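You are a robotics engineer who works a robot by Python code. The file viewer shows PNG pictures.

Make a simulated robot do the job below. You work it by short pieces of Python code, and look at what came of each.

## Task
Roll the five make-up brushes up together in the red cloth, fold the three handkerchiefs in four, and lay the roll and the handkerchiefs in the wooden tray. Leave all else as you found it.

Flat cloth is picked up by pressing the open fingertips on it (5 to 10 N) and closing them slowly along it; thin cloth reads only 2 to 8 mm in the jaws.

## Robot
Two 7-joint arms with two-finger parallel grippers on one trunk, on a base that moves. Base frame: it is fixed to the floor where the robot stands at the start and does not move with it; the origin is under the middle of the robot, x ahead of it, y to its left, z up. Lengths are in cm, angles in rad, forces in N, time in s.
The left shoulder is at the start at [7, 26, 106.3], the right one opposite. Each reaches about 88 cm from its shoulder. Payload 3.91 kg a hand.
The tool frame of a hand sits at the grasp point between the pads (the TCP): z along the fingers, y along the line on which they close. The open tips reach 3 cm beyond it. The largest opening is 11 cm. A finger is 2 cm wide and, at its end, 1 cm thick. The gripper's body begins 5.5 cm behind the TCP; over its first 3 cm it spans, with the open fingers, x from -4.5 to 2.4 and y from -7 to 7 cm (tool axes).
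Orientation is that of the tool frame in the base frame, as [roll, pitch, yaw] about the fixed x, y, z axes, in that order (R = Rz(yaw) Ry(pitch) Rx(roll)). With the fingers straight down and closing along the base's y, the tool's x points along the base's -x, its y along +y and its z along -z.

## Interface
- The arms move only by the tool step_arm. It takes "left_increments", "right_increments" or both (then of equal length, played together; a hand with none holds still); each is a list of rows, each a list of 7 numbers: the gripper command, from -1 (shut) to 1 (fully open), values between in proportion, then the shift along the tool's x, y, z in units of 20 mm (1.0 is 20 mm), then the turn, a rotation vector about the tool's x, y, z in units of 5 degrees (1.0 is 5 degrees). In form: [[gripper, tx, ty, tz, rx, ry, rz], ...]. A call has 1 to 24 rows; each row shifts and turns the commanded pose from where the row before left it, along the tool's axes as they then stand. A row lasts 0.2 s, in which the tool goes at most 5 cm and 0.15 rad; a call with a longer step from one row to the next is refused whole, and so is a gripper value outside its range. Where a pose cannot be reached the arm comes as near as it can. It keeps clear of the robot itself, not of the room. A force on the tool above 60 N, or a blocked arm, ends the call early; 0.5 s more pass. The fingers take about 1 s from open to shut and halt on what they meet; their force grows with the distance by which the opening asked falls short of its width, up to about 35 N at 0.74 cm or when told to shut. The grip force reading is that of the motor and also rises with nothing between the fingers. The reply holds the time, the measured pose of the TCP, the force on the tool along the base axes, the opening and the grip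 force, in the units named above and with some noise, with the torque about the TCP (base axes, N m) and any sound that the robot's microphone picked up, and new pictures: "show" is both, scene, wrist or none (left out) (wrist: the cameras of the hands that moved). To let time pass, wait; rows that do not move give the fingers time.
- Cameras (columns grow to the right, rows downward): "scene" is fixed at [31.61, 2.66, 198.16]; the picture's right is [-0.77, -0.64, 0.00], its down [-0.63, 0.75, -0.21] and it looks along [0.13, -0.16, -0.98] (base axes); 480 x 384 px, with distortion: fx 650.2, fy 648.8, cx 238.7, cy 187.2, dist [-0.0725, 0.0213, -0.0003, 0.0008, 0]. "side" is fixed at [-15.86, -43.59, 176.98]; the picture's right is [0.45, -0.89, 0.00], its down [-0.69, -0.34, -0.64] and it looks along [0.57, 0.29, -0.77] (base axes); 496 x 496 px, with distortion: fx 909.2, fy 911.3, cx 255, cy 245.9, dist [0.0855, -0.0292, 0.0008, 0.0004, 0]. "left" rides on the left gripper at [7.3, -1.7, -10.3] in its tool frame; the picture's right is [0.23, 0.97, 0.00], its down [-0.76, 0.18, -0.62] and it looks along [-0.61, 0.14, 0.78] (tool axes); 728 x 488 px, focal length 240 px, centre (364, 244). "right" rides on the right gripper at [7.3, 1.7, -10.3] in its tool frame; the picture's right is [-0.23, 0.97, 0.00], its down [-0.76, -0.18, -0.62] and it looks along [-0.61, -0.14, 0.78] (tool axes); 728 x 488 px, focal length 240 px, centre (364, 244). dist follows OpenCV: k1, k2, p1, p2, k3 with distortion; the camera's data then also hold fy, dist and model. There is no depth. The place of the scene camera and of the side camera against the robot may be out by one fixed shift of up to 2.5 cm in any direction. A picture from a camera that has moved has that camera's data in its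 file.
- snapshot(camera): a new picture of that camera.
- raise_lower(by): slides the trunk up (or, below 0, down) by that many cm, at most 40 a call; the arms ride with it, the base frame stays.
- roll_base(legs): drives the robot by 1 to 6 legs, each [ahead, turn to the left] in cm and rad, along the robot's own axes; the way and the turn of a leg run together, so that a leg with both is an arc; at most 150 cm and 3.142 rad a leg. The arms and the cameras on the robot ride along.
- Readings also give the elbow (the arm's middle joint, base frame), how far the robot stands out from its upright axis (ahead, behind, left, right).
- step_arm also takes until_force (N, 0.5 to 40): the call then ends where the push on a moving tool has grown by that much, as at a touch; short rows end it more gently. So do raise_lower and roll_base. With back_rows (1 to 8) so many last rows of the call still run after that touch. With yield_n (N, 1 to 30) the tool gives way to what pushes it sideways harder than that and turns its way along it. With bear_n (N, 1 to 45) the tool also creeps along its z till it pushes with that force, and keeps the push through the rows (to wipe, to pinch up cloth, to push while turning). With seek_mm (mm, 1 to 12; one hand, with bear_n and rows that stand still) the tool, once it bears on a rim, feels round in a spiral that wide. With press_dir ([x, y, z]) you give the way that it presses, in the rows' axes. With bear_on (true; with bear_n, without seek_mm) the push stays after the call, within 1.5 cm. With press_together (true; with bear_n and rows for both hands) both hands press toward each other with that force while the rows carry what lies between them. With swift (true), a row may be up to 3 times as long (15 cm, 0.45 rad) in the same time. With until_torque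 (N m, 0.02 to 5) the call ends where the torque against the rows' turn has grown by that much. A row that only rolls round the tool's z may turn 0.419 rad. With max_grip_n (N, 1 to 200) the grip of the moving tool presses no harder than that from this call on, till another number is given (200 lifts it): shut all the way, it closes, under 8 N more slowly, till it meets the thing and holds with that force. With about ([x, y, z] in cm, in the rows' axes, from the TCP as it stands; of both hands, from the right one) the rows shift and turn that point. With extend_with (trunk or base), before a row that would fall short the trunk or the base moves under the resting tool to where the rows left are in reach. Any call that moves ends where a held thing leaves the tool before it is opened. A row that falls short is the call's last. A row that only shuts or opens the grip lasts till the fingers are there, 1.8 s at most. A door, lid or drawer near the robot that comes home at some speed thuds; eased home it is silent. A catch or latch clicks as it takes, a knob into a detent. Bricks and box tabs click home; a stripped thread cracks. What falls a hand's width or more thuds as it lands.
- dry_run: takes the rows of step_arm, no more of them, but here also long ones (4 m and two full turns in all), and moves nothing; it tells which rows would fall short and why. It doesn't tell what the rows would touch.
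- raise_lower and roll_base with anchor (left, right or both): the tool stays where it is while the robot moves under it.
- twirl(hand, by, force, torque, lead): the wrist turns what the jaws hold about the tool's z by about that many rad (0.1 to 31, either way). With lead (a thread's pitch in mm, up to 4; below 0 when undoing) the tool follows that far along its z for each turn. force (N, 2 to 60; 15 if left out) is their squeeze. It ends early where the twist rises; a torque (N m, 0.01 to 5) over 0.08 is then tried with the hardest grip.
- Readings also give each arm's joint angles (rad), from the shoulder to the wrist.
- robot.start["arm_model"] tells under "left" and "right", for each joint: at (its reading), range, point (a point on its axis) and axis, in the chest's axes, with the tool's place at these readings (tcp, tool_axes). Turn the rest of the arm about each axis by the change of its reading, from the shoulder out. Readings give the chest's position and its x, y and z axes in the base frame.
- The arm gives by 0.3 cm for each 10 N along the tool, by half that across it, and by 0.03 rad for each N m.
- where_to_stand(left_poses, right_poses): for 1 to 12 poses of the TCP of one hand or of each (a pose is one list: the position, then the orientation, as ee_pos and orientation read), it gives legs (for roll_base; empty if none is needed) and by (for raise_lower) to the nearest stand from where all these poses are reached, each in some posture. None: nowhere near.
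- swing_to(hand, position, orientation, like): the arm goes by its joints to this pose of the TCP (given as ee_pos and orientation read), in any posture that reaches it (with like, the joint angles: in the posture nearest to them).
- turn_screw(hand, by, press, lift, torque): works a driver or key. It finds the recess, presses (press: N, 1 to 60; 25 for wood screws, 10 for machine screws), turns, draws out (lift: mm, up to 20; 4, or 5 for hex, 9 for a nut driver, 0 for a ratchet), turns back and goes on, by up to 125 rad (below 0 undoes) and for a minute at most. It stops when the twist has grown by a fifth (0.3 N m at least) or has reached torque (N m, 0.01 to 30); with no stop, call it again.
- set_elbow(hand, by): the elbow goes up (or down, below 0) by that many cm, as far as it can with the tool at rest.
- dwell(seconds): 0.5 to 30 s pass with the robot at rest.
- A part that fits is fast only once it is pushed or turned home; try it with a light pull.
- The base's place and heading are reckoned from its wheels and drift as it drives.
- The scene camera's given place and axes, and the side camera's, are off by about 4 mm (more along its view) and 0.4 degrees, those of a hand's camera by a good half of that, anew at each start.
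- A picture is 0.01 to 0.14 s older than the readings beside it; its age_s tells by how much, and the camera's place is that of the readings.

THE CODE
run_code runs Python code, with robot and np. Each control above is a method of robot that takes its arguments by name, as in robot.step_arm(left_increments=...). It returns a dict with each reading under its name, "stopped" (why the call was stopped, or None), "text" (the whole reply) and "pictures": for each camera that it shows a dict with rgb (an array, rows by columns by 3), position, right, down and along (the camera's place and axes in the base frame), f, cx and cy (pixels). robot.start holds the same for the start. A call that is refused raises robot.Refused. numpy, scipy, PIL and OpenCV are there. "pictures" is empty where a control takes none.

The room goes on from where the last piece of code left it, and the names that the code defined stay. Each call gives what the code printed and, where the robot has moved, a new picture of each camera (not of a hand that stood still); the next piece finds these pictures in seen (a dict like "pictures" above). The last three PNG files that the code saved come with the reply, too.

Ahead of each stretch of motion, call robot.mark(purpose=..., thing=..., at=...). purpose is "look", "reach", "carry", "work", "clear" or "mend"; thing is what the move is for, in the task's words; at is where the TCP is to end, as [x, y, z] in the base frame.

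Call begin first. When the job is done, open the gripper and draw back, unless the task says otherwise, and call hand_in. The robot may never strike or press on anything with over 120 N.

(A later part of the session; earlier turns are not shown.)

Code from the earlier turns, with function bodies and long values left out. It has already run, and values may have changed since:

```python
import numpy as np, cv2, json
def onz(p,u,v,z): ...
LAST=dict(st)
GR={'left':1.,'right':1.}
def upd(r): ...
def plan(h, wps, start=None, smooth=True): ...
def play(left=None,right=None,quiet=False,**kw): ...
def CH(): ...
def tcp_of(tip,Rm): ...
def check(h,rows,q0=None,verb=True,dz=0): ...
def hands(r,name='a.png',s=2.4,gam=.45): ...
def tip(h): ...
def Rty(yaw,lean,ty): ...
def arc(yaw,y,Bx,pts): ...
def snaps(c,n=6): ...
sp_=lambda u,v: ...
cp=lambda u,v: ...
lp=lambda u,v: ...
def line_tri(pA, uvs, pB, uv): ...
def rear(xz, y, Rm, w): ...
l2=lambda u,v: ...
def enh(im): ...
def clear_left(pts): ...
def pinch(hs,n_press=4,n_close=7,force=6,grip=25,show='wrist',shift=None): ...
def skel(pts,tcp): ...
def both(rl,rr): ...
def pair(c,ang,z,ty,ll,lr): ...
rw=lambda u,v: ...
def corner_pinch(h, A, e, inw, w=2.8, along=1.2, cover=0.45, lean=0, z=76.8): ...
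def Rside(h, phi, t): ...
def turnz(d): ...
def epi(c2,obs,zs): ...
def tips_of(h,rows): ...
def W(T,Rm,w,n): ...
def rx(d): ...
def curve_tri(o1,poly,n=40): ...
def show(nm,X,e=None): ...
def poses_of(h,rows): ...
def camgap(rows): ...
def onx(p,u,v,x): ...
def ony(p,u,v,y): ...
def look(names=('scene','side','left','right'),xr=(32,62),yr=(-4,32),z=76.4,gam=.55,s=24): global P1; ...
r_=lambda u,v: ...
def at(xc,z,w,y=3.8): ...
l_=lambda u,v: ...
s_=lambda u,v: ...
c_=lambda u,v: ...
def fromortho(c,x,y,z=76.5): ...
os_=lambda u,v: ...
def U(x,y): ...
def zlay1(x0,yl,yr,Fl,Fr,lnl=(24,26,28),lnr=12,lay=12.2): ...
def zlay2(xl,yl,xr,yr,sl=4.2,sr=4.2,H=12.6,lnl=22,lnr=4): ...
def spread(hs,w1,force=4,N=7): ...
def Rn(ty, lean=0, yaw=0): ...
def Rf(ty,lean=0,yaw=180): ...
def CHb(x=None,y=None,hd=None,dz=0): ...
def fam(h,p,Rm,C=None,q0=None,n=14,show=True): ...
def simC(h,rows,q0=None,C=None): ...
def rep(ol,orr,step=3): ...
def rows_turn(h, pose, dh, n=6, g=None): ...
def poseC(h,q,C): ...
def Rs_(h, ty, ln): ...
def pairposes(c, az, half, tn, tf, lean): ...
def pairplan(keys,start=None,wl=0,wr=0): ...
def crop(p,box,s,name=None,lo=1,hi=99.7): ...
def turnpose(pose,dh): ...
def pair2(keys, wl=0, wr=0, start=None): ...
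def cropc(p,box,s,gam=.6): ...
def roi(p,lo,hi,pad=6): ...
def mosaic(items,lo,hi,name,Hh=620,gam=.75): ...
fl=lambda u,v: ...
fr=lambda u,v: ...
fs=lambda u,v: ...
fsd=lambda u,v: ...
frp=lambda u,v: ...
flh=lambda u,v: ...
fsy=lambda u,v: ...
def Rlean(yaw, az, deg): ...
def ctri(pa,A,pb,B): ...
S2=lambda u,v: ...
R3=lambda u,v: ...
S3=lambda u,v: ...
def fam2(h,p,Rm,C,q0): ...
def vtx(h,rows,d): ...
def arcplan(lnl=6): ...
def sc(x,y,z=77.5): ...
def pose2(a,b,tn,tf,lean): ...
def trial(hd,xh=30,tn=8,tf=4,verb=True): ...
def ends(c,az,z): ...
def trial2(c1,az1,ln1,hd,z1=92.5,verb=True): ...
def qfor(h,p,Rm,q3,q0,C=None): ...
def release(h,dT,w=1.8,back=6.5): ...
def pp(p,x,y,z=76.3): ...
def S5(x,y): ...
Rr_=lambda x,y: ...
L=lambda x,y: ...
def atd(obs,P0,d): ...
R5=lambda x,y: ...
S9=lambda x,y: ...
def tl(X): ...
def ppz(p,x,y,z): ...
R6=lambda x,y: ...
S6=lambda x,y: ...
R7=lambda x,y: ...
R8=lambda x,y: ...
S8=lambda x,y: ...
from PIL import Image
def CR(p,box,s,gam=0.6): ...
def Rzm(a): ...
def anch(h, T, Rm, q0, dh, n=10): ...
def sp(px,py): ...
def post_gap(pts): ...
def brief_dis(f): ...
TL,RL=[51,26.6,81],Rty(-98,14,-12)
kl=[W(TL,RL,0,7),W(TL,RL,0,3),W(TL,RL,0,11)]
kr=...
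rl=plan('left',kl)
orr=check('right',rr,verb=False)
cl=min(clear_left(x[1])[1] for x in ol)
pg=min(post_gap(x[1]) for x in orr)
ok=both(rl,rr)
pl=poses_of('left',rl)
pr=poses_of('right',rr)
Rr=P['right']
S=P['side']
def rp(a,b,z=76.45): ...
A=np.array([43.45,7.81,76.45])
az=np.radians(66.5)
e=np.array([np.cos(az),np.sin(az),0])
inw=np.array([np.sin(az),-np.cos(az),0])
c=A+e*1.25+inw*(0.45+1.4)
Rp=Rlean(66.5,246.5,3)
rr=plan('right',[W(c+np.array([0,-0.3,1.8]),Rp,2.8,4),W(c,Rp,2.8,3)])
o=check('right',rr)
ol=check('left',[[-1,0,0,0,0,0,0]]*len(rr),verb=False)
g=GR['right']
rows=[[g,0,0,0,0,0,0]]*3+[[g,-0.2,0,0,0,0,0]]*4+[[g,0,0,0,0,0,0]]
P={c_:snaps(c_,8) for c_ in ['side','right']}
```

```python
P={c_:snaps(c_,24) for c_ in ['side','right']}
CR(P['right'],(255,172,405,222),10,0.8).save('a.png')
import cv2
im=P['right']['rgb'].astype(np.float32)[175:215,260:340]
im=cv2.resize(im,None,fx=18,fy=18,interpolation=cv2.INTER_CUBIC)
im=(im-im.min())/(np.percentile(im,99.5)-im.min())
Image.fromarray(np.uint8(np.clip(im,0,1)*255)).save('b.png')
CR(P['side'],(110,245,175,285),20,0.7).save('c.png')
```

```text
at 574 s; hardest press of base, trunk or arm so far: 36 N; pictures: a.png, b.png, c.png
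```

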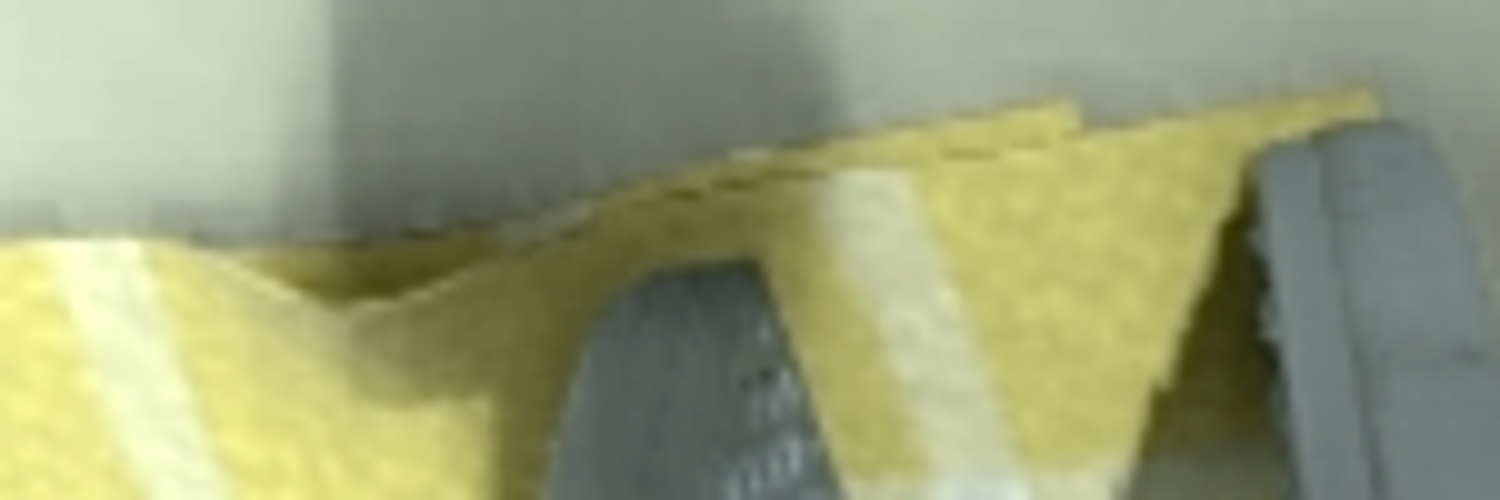

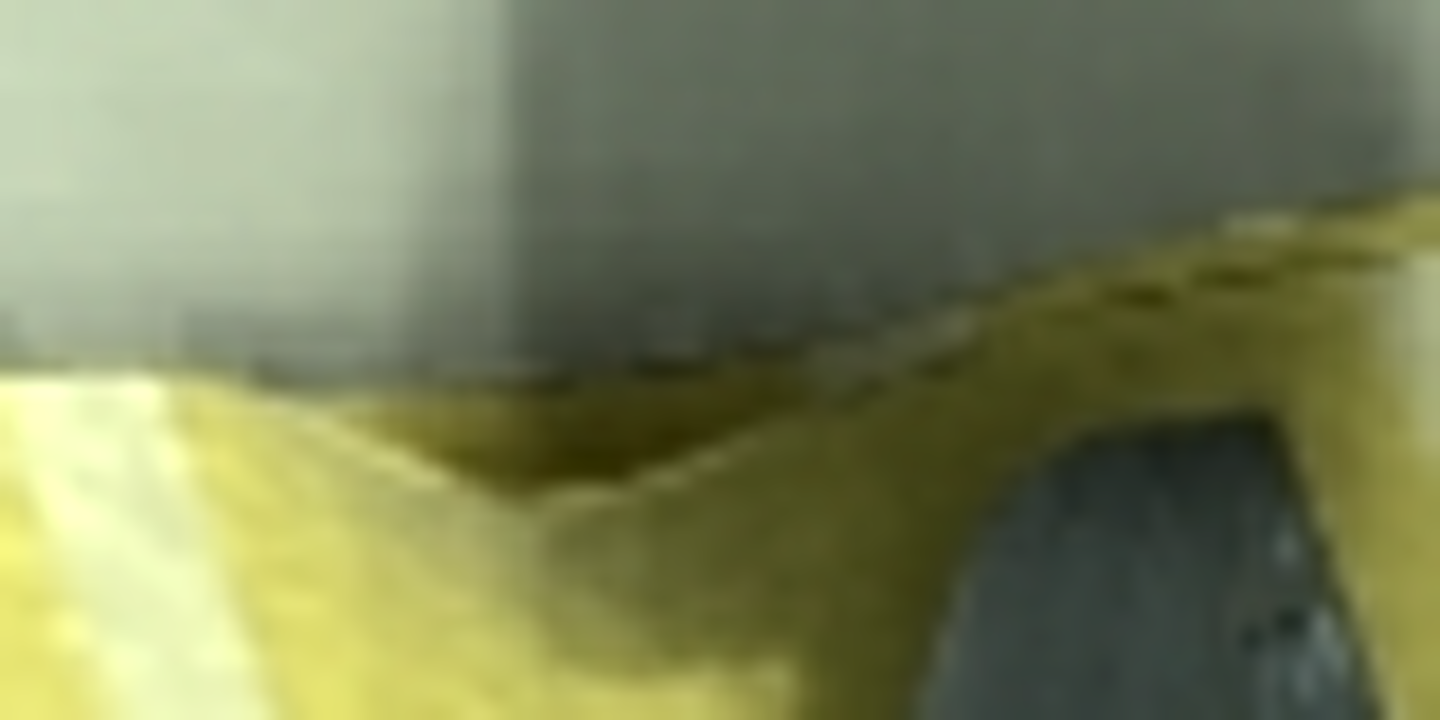

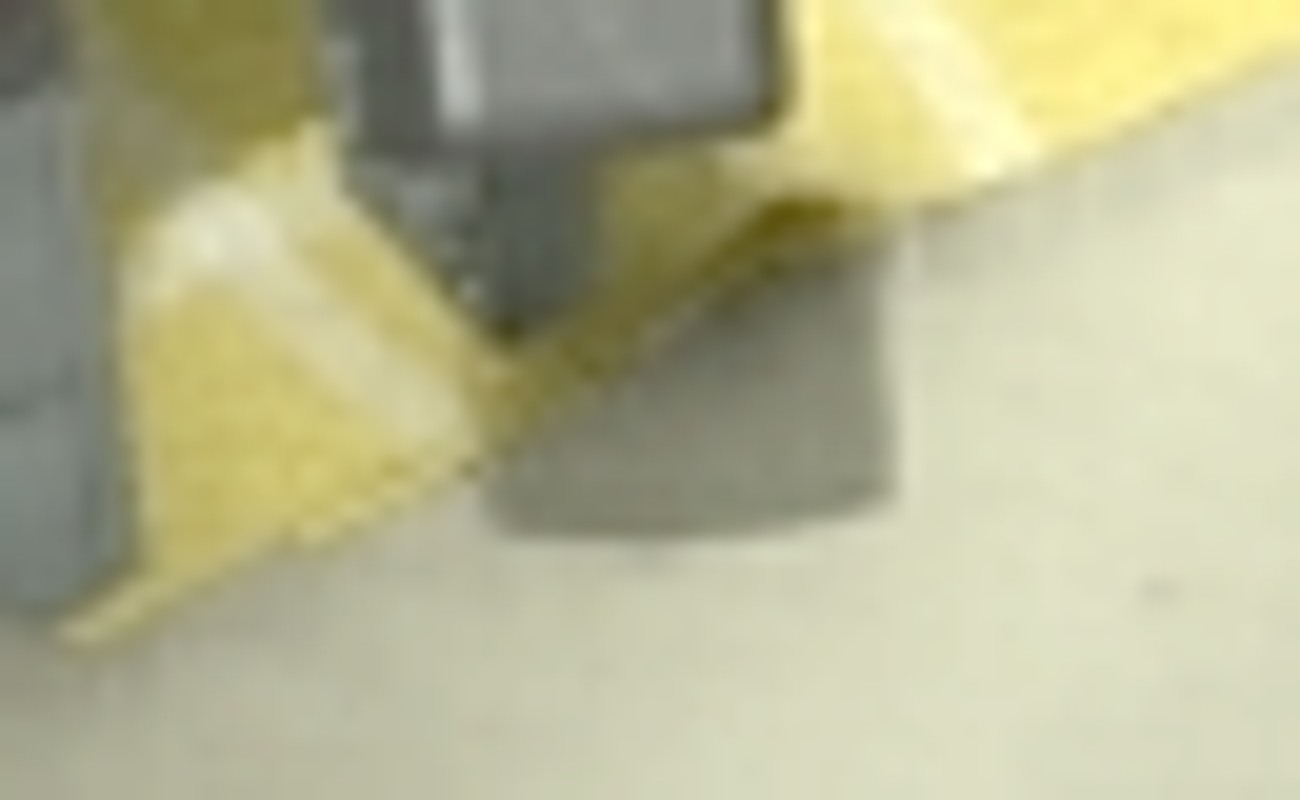

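```python
robot.mark(purpose='reach',thing='yellow handkerchief, upper side corner',at=[46.2,9.5,79.2])
r=pinch(['right'],n_press=1,n_close=8,force=6,grip=30)
print(LAST['right_width'])
Pp=snaps('right',8); CR(Pp,(240,120,480,280),5,0.6).save('a.png')
T0=tip('right')
rr=plan('right',[W(T0+np.array([0.3,-0.6,2.5]),Rlean(67,247,4),0,3),W(T0+np.array([1.0,-1.5,5.5]),Rlean(68,248,6),0,3)])
o=check('right',rr); ol=check('left',[[-1,0,0,0,0,0,0]]*len(rr),verb=False); rep(ol,o,6)
if LAST['right_width']>0.08:
    robot.mark(purpose='carry',thing='yellow handkerchief',at=[float(x) for x in T0+np.array([1,-1.5,8.5])])
    play(None,rr)
    P={c_:snaps(c_,8) for c_ in ['side','right']}
    CR(P['side'],(30,160,280,310),5,0.6).save('b.png')
    CR(P['right'],(120,120,480,330),4,0.6).save('c.png')
```

```text
right pos [46.27  9.57 79.2 ] F [ 0.  -0.7  4.9] w 0.2 gf 35.2 elb [ 52.3 -13.5 113.3] q [ 1.99  0.13 -1.96  1.81 -1.13  0.28  2.64]
0.2
right: end elbow [ 52.25 -17.28 116.75] q [ 2.09  0.22 -1.9   1.88 -1.16  0.33  2.61] err 0.00 elbow ymax/xmax -13.8/52.3
0 [ 2.13 -0.05 -2.21  1.47 -1.05  0.31  0.82] [ 24.  28. 117.] 0.0 | [ 2.    0.14 -1.95  1.82 -1.13  0.28  2.64] [ 52. -14. 114.] 0.0 11.6
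5 [ 2.11 -0.04 -2.18  1.46 -1.09  0.29  0.8 ] [ 24.  28. 117.] 0.0 | [ 2.09  0.22 -1.9   1.88 -1.16  0.33  2.61] [ 52. -17. 117.] 0.0 13.2
right pos [47.21  7.94 84.5 ] F [-0.1  0.1 -0.1] w 0.2 gf 35.3 elb [ 52.3 -17.1 116.6] q [ 2.09  0.22 -1.9   1.89 -1.16  0.32  2.62]
at 579 s; hardest press of base, trunk or arm so far: 36 N; pictures: scene, right, side, a.png, b.png, c.png
```

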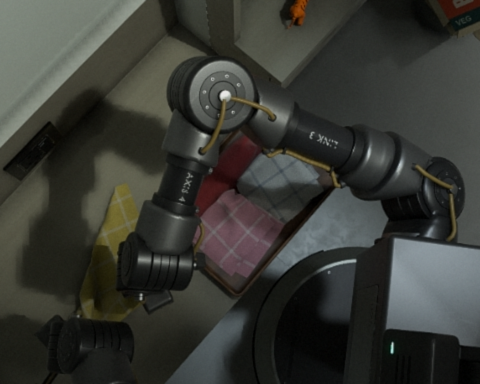

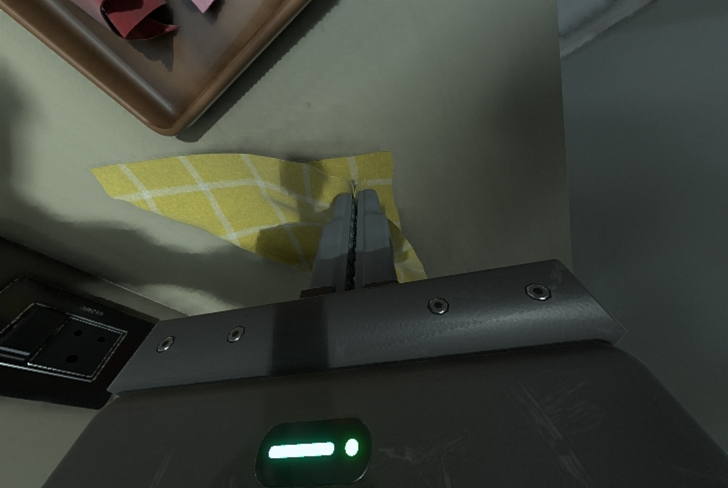

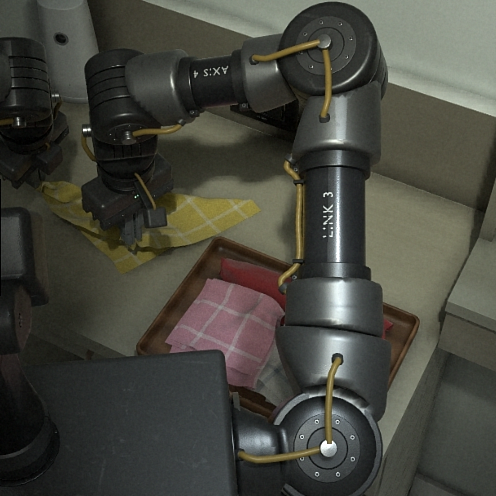

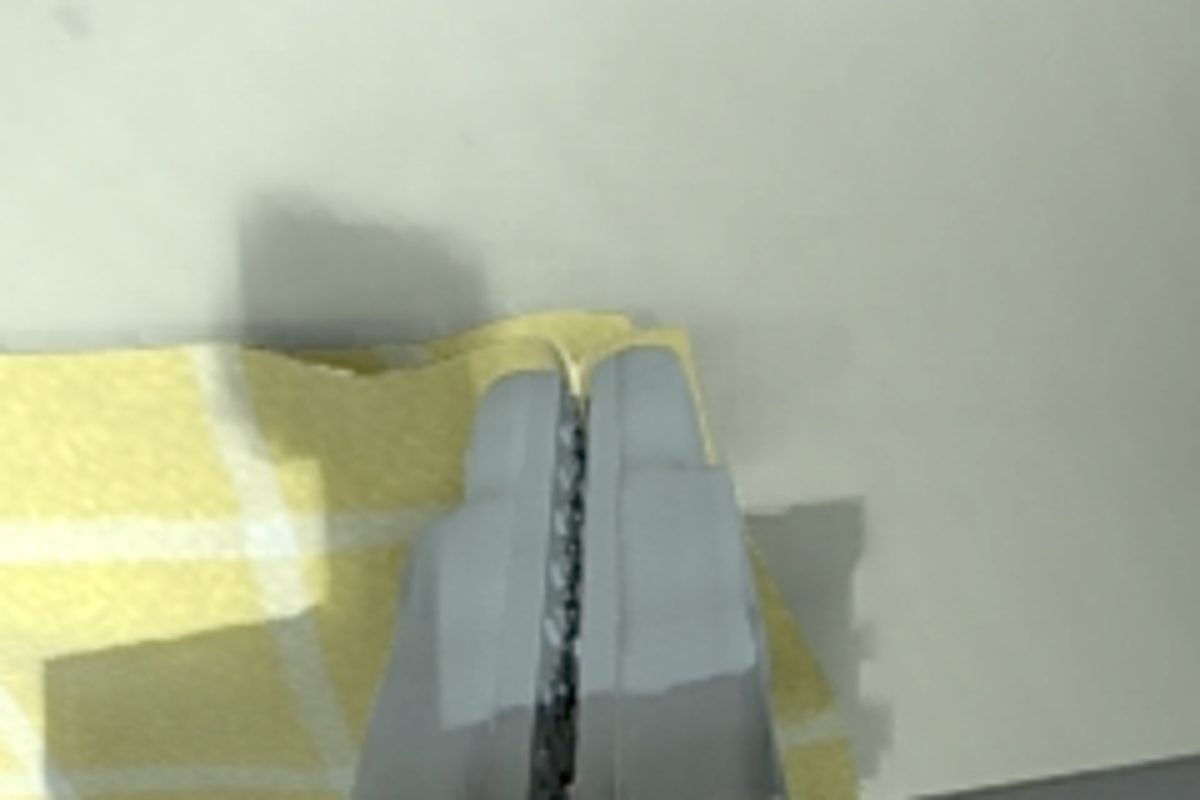

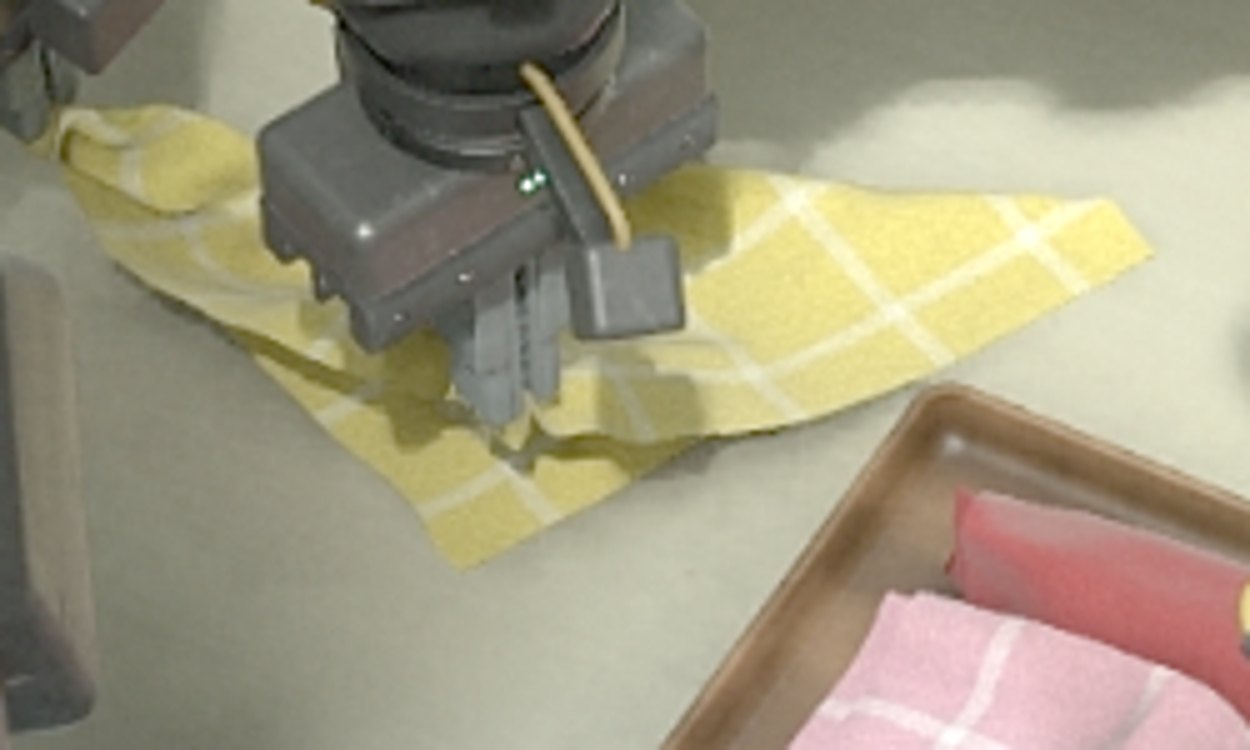

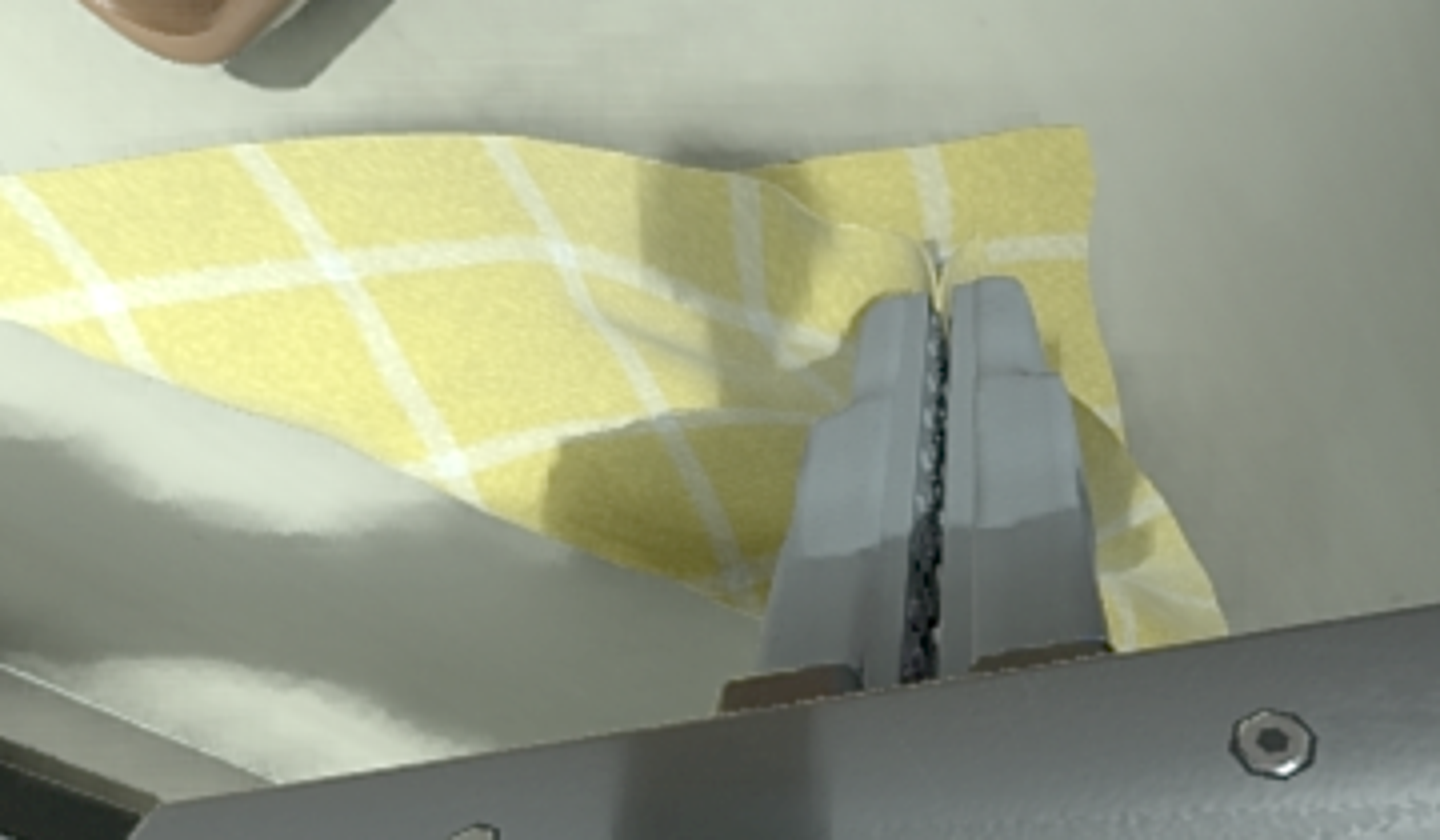

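```python
rl=plan('left',[W([49,26.3,87.5],Rty(-96,16,-11),0,6)]); rr=plan('right',[W([46,5.5,89.5],Rlean(76,256,10),0,6)])
ol=check('left',rl,verb=False); ok=both(rl,rr); cl=min(clear_left(x[1])[1] for x in ol); print(cl)
if ok and cl>2:
    robot.mark(purpose='carry',thing='yellow handkerchief',at=[46,5,92.5])
    play(rl,rr)
    P={c_:snaps(c_,8) for c_ in ['side','right','scene']}
    CR(P['side'],(10,120,280,310),5,0.6).save('b.png')
    CR(P['right'],(160,110,480,330),4,0.6).save('c.png')
```

```text
left: end elbow [ 21.7   27.06 121.4 ] q [ 2.25 -0.03 -2.16  1.51 -1.15  0.4   0.83] err 0.00 elbow ymax/xmax 27.7/23.9 gaps wall/dryer [7.16 5.5 ]
right: end elbow [ 51.17 -22.85 121.29] q [ 2.24  0.33 -1.8   2.   -1.18  0.43  2.53] err 0.00 elbow ymax/xmax -17.9/52.3
arm-arm min 13.4 end 15.5
dry: every row is in reach
5.49790303404599
left pos [48.42 25.54 90.39] F [ 0.5 -0.4  0.2] w 0.17 gf 30.5 elb [ 21.5  27.1 121.6] q [ 2.26 -0.02 -2.17  1.51 -1.13  0.41  0.83]
right pos [45.91  5.07 92.45] F [ 0.   1.3 -0.6] w 0.2 gf 35.1 elb [ 51.1 -22.8 121.3] q [ 2.24  0.33 -1.81  2.   -1.17  0.44  2.52]
at 581 s; hardest press of base, trunk or arm so far: 36 N; pictures: scene, right, left, side, b.png, c.png
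```

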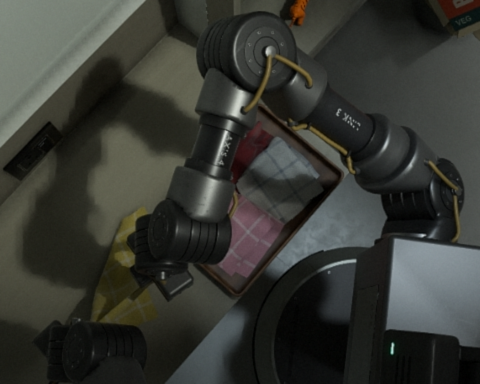

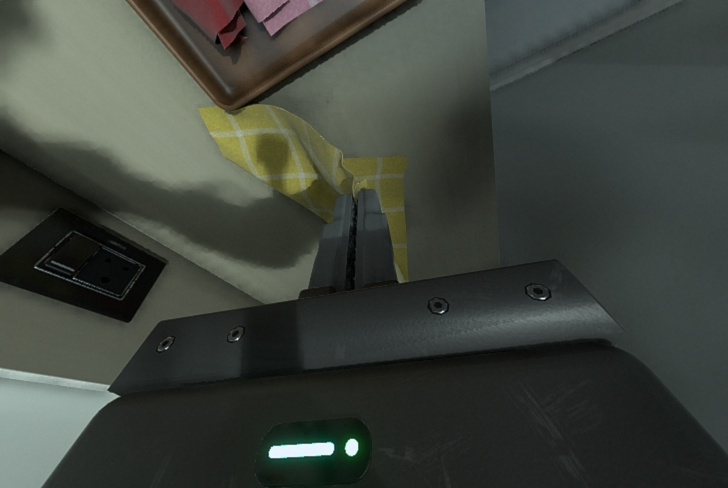

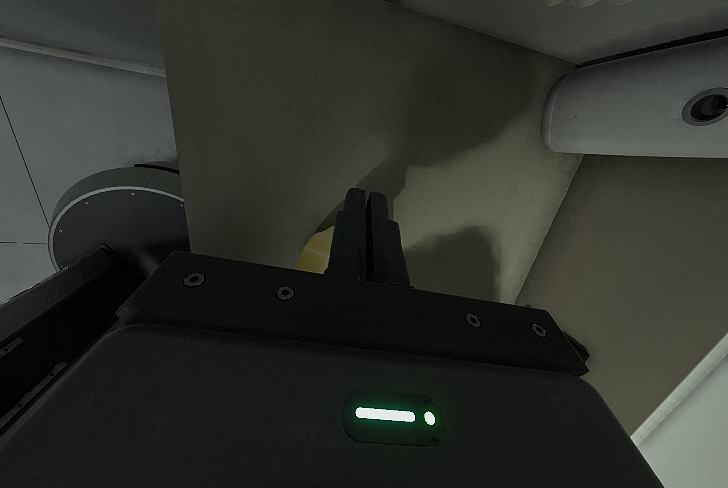

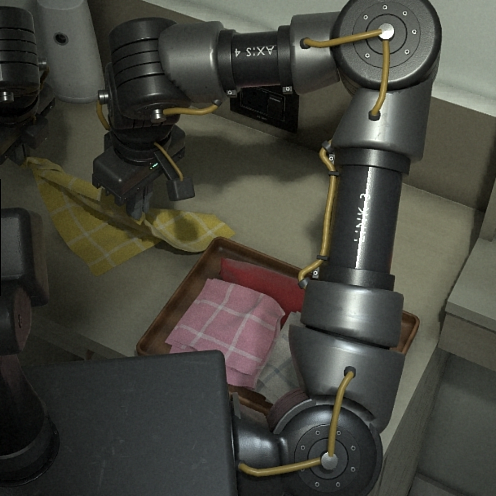

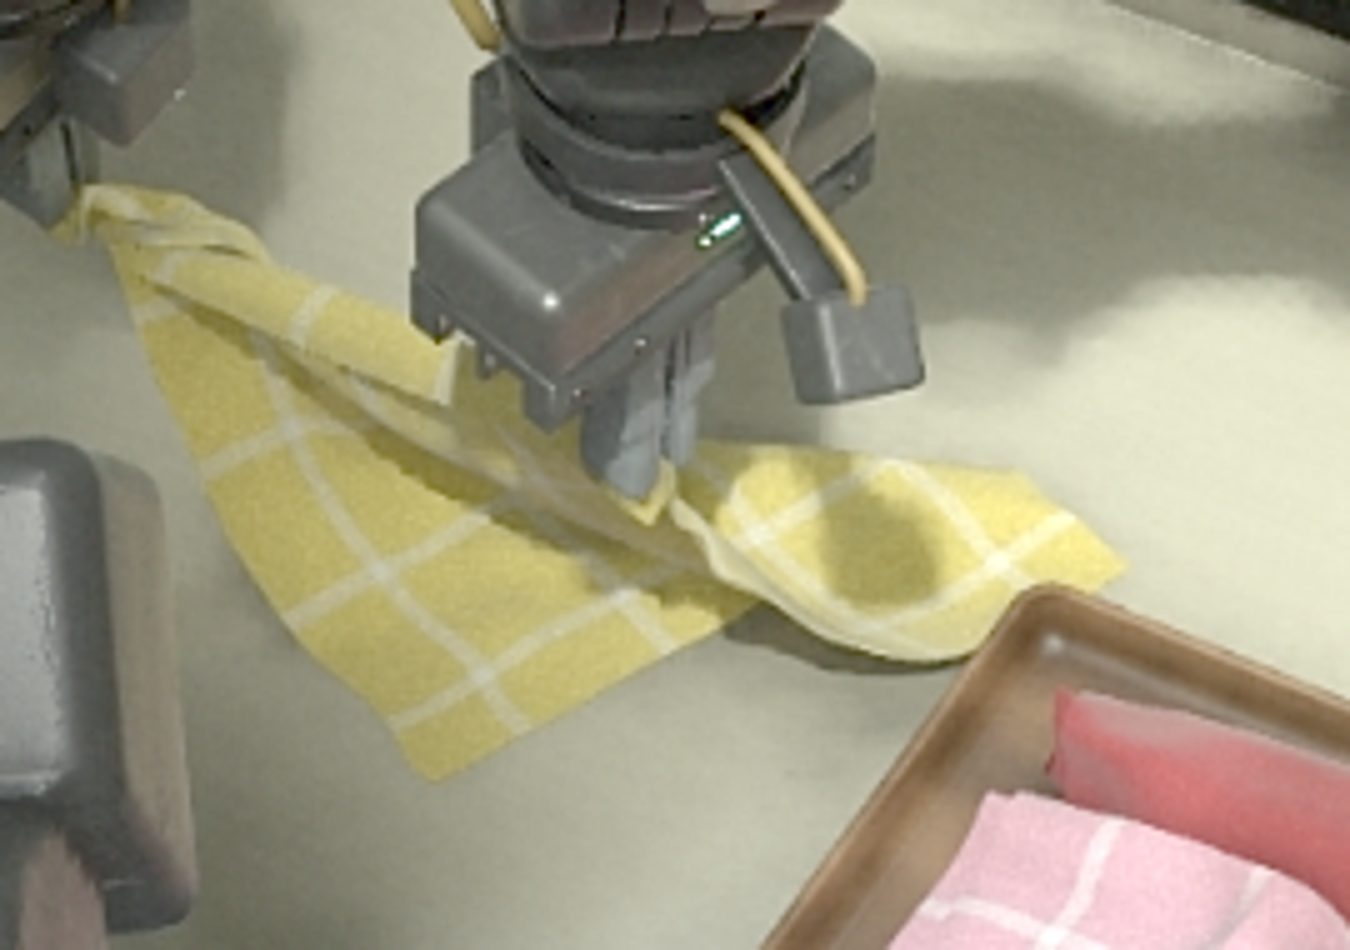

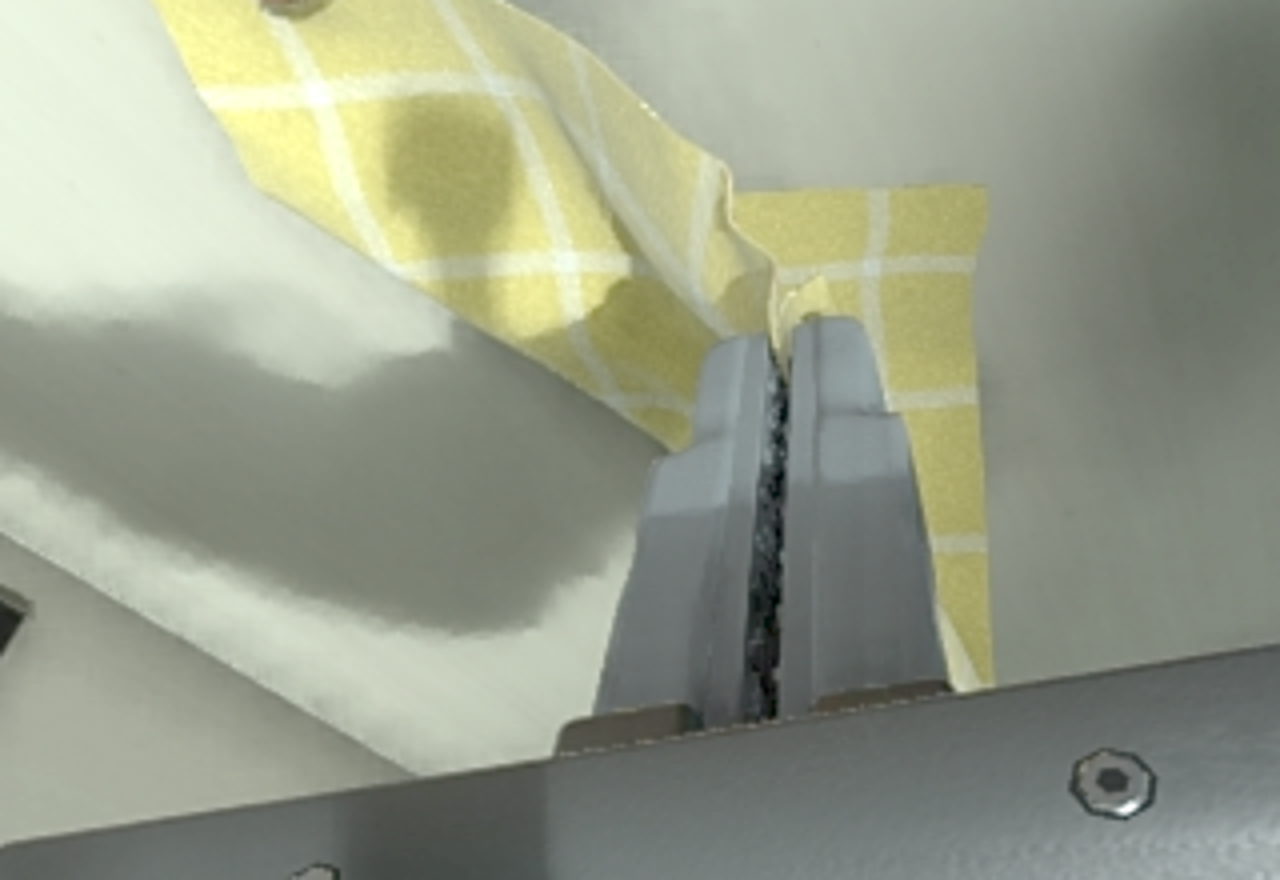

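```python
P={c_:snaps(c_,20) for c_ in ['side','left','scene']}
CR(P['side'],(10,135,110,215),13,0.55).save('a.png')
CR(P['left'],(280,180,420,290),8,0.45).save('b.png')
CR(P['scene'],(70,200,170,350),6,0.55).save('c.png')
upd(robot.dwell(seconds=0.6)); print(LAST['left_force'],LAST['right_force'],LAST.get('left_mean force'),LAST.get('right_mean force'))
```

```text
[0.3, -0.5, -0.1] [0.1, 1.4, -0.5] [0.13, -0.53, 0.08] [-0.04, 1.34, -0.47]
at 582 s; hardest press of base, trunk or arm so far: 36 N; pictures: scene, side, a.png, b.png, c.png
```

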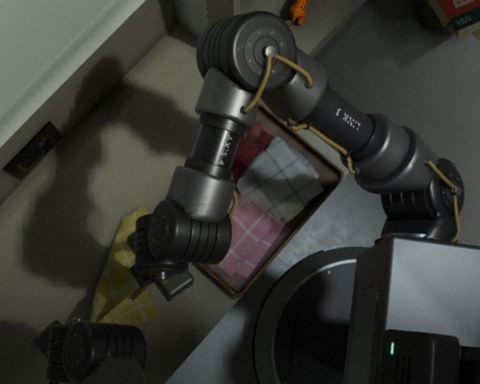

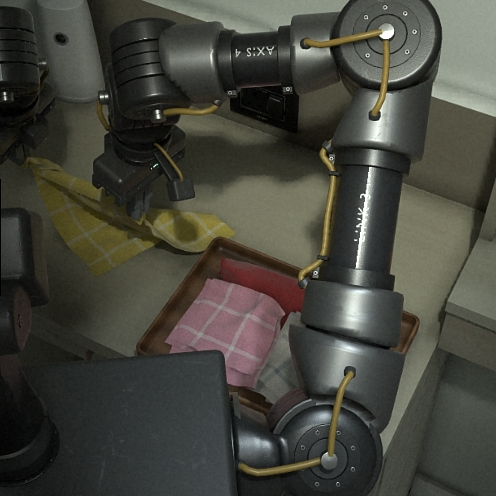

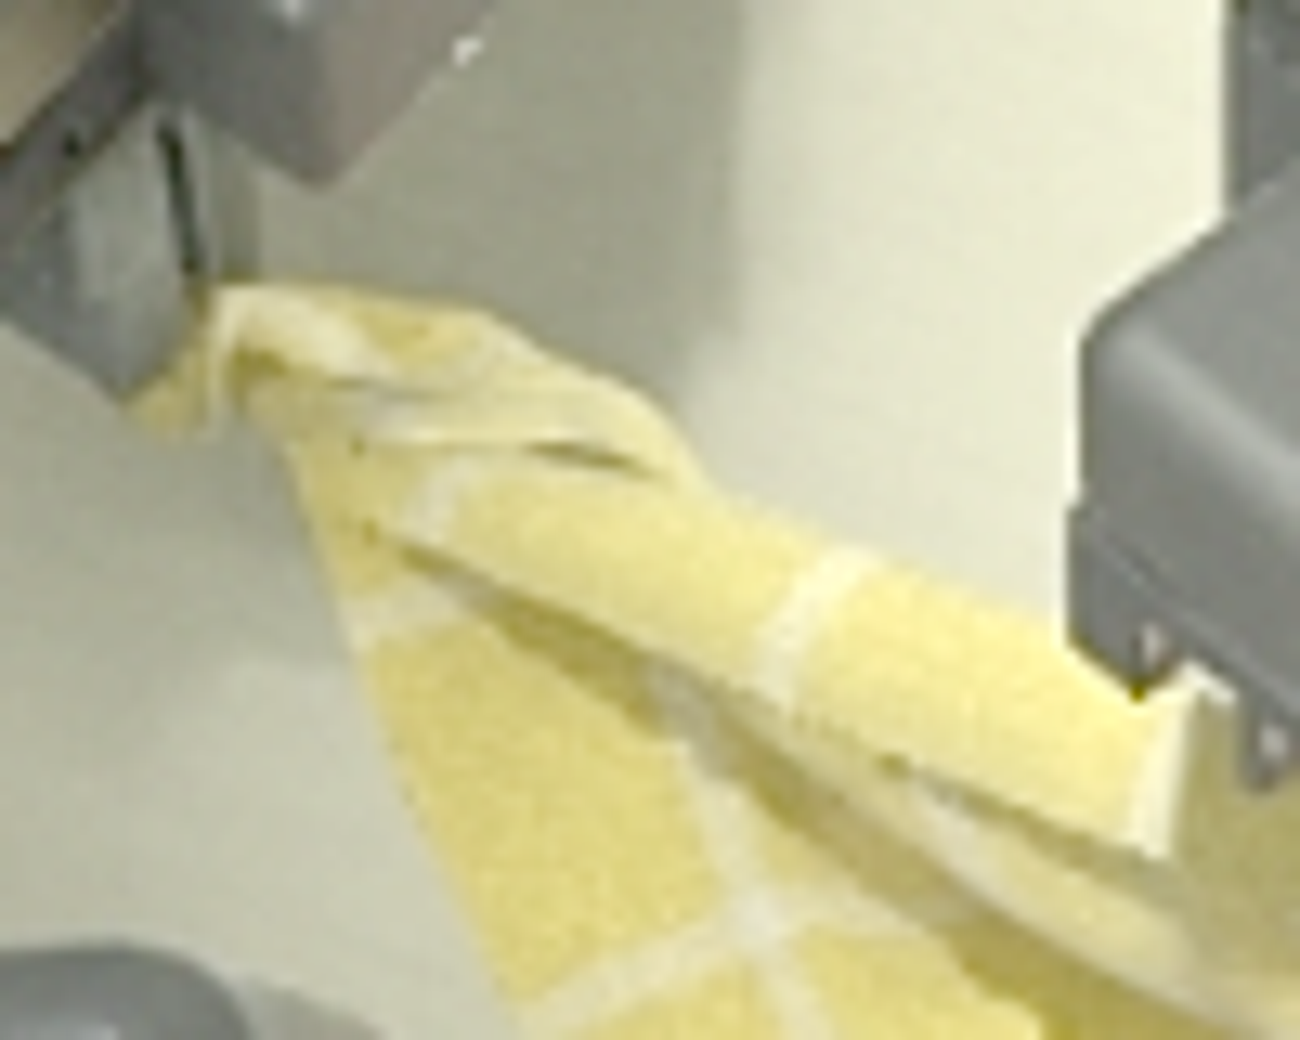

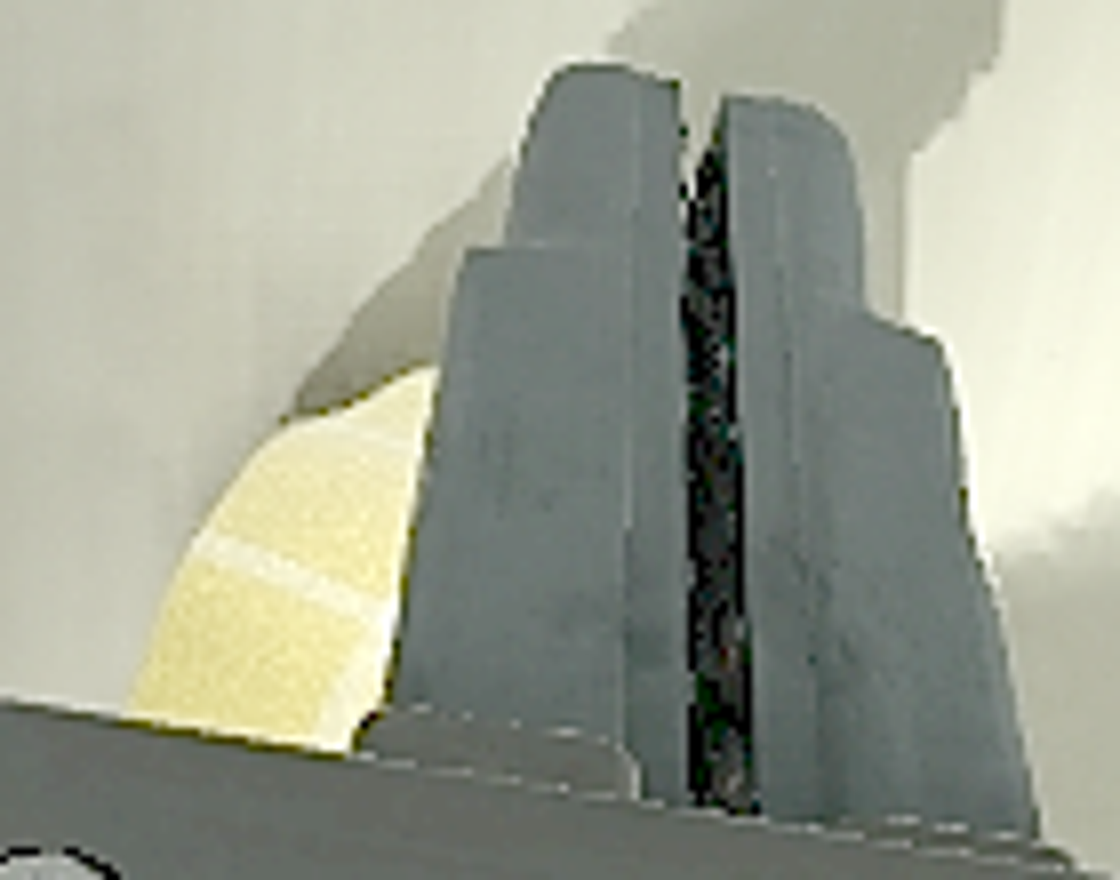

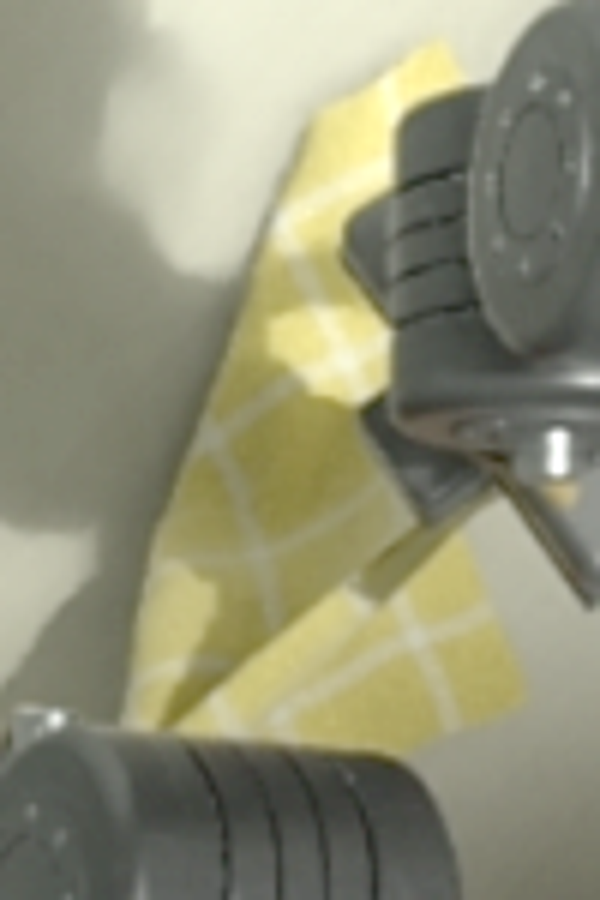

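```python
rl=plan('left',[W([45.5,25.9,95.5],Rty(-93,18,-10),0,5),W([39.5,25.0,100.5],Rty(-90,18,-8),0,6)])
rr=plan('right',[W([44,5.3,96],Rlean(83,263,8),0,5),W([39.5,4.4,100.5],Rty(90,7,4),0,6)])
ol=check('left',rl,verb=False); orr=check('right',rr,verb=False); ok=both(rl,rr); cl=min(clear_left(x[1])[1] for x in ol); pg=min(post_gap(x[1]) for x in orr); print(cl,pg,max(x[0][6] for x in orr))
pl=poses_of('left',rl);pr=poses_of('right',rr)
print([round(float(np.linalg.norm((a[0]+a[1][:,2]*3)-(b[0]+b[1][:,2]*3))),1) for a,b in zip(pl,pr)], np.linalg.norm(tip('left')-tip('right')))
if ok and cl>2 and pg>2:
    robot.mark(purpose='carry',thing='yellow handkerchief',at=[39.5,4,103.5])
    play(rl,rr)
    P={c_:snaps(c_,8) for c_ in ['side','right','scene']}
    CR(P['side'],(0,100,230,340),4,0.6).save('b.png')
    CR(P['scene'],(90,200,240,384),5,0.6).save('c.png')
```

```text
left: end elbow [ 12.1   24.64 130.56] q [ 2.6   0.05 -2.12  1.69 -1.24  0.68  0.92] err 0.00 elbow ymax/xmax 26.8/21.3 gaps wall/dryer [8.06 4.84]
right: end elbow [ 45.66 -24.55 127.53] q [ 2.46  0.29 -1.72  1.89 -1.2   0.82  2.31] err 0.00 elbow ymax/xmax -22.9/50.9
arm-arm min 14.1 end 15.1
dry: every row is in reach
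4.842491831925779 10.814442073139425 2.496540439332201
[21.1, 21.0, 20.9, 20.8, 20.7, 20.6, 20.5, 20.5, 20.6, 20.6, 20.6] 21.10875576139503
left pos [ 39.09  23.89 103.29] F [0.2 0.3 0.2] w 0.17 gf 31.2 elb [ 12.2  24.4 130.6] q [ 2.6   0.05 -2.12  1.69 -1.24  0.68  0.93]
right pos [ 39.75   4.02 103.53] F [-0.2  0.2 -0.5] w 0.2 gf 34.8 elb [ 46.  -24.4 127.2] q [ 2.45  0.3  -1.69  1.89 -1.23  0.81  2.31]
at 586 s; hardest press of base, trunk or arm so far: 36 N; pictures: scene, right, left, side, b.png, c.png
```

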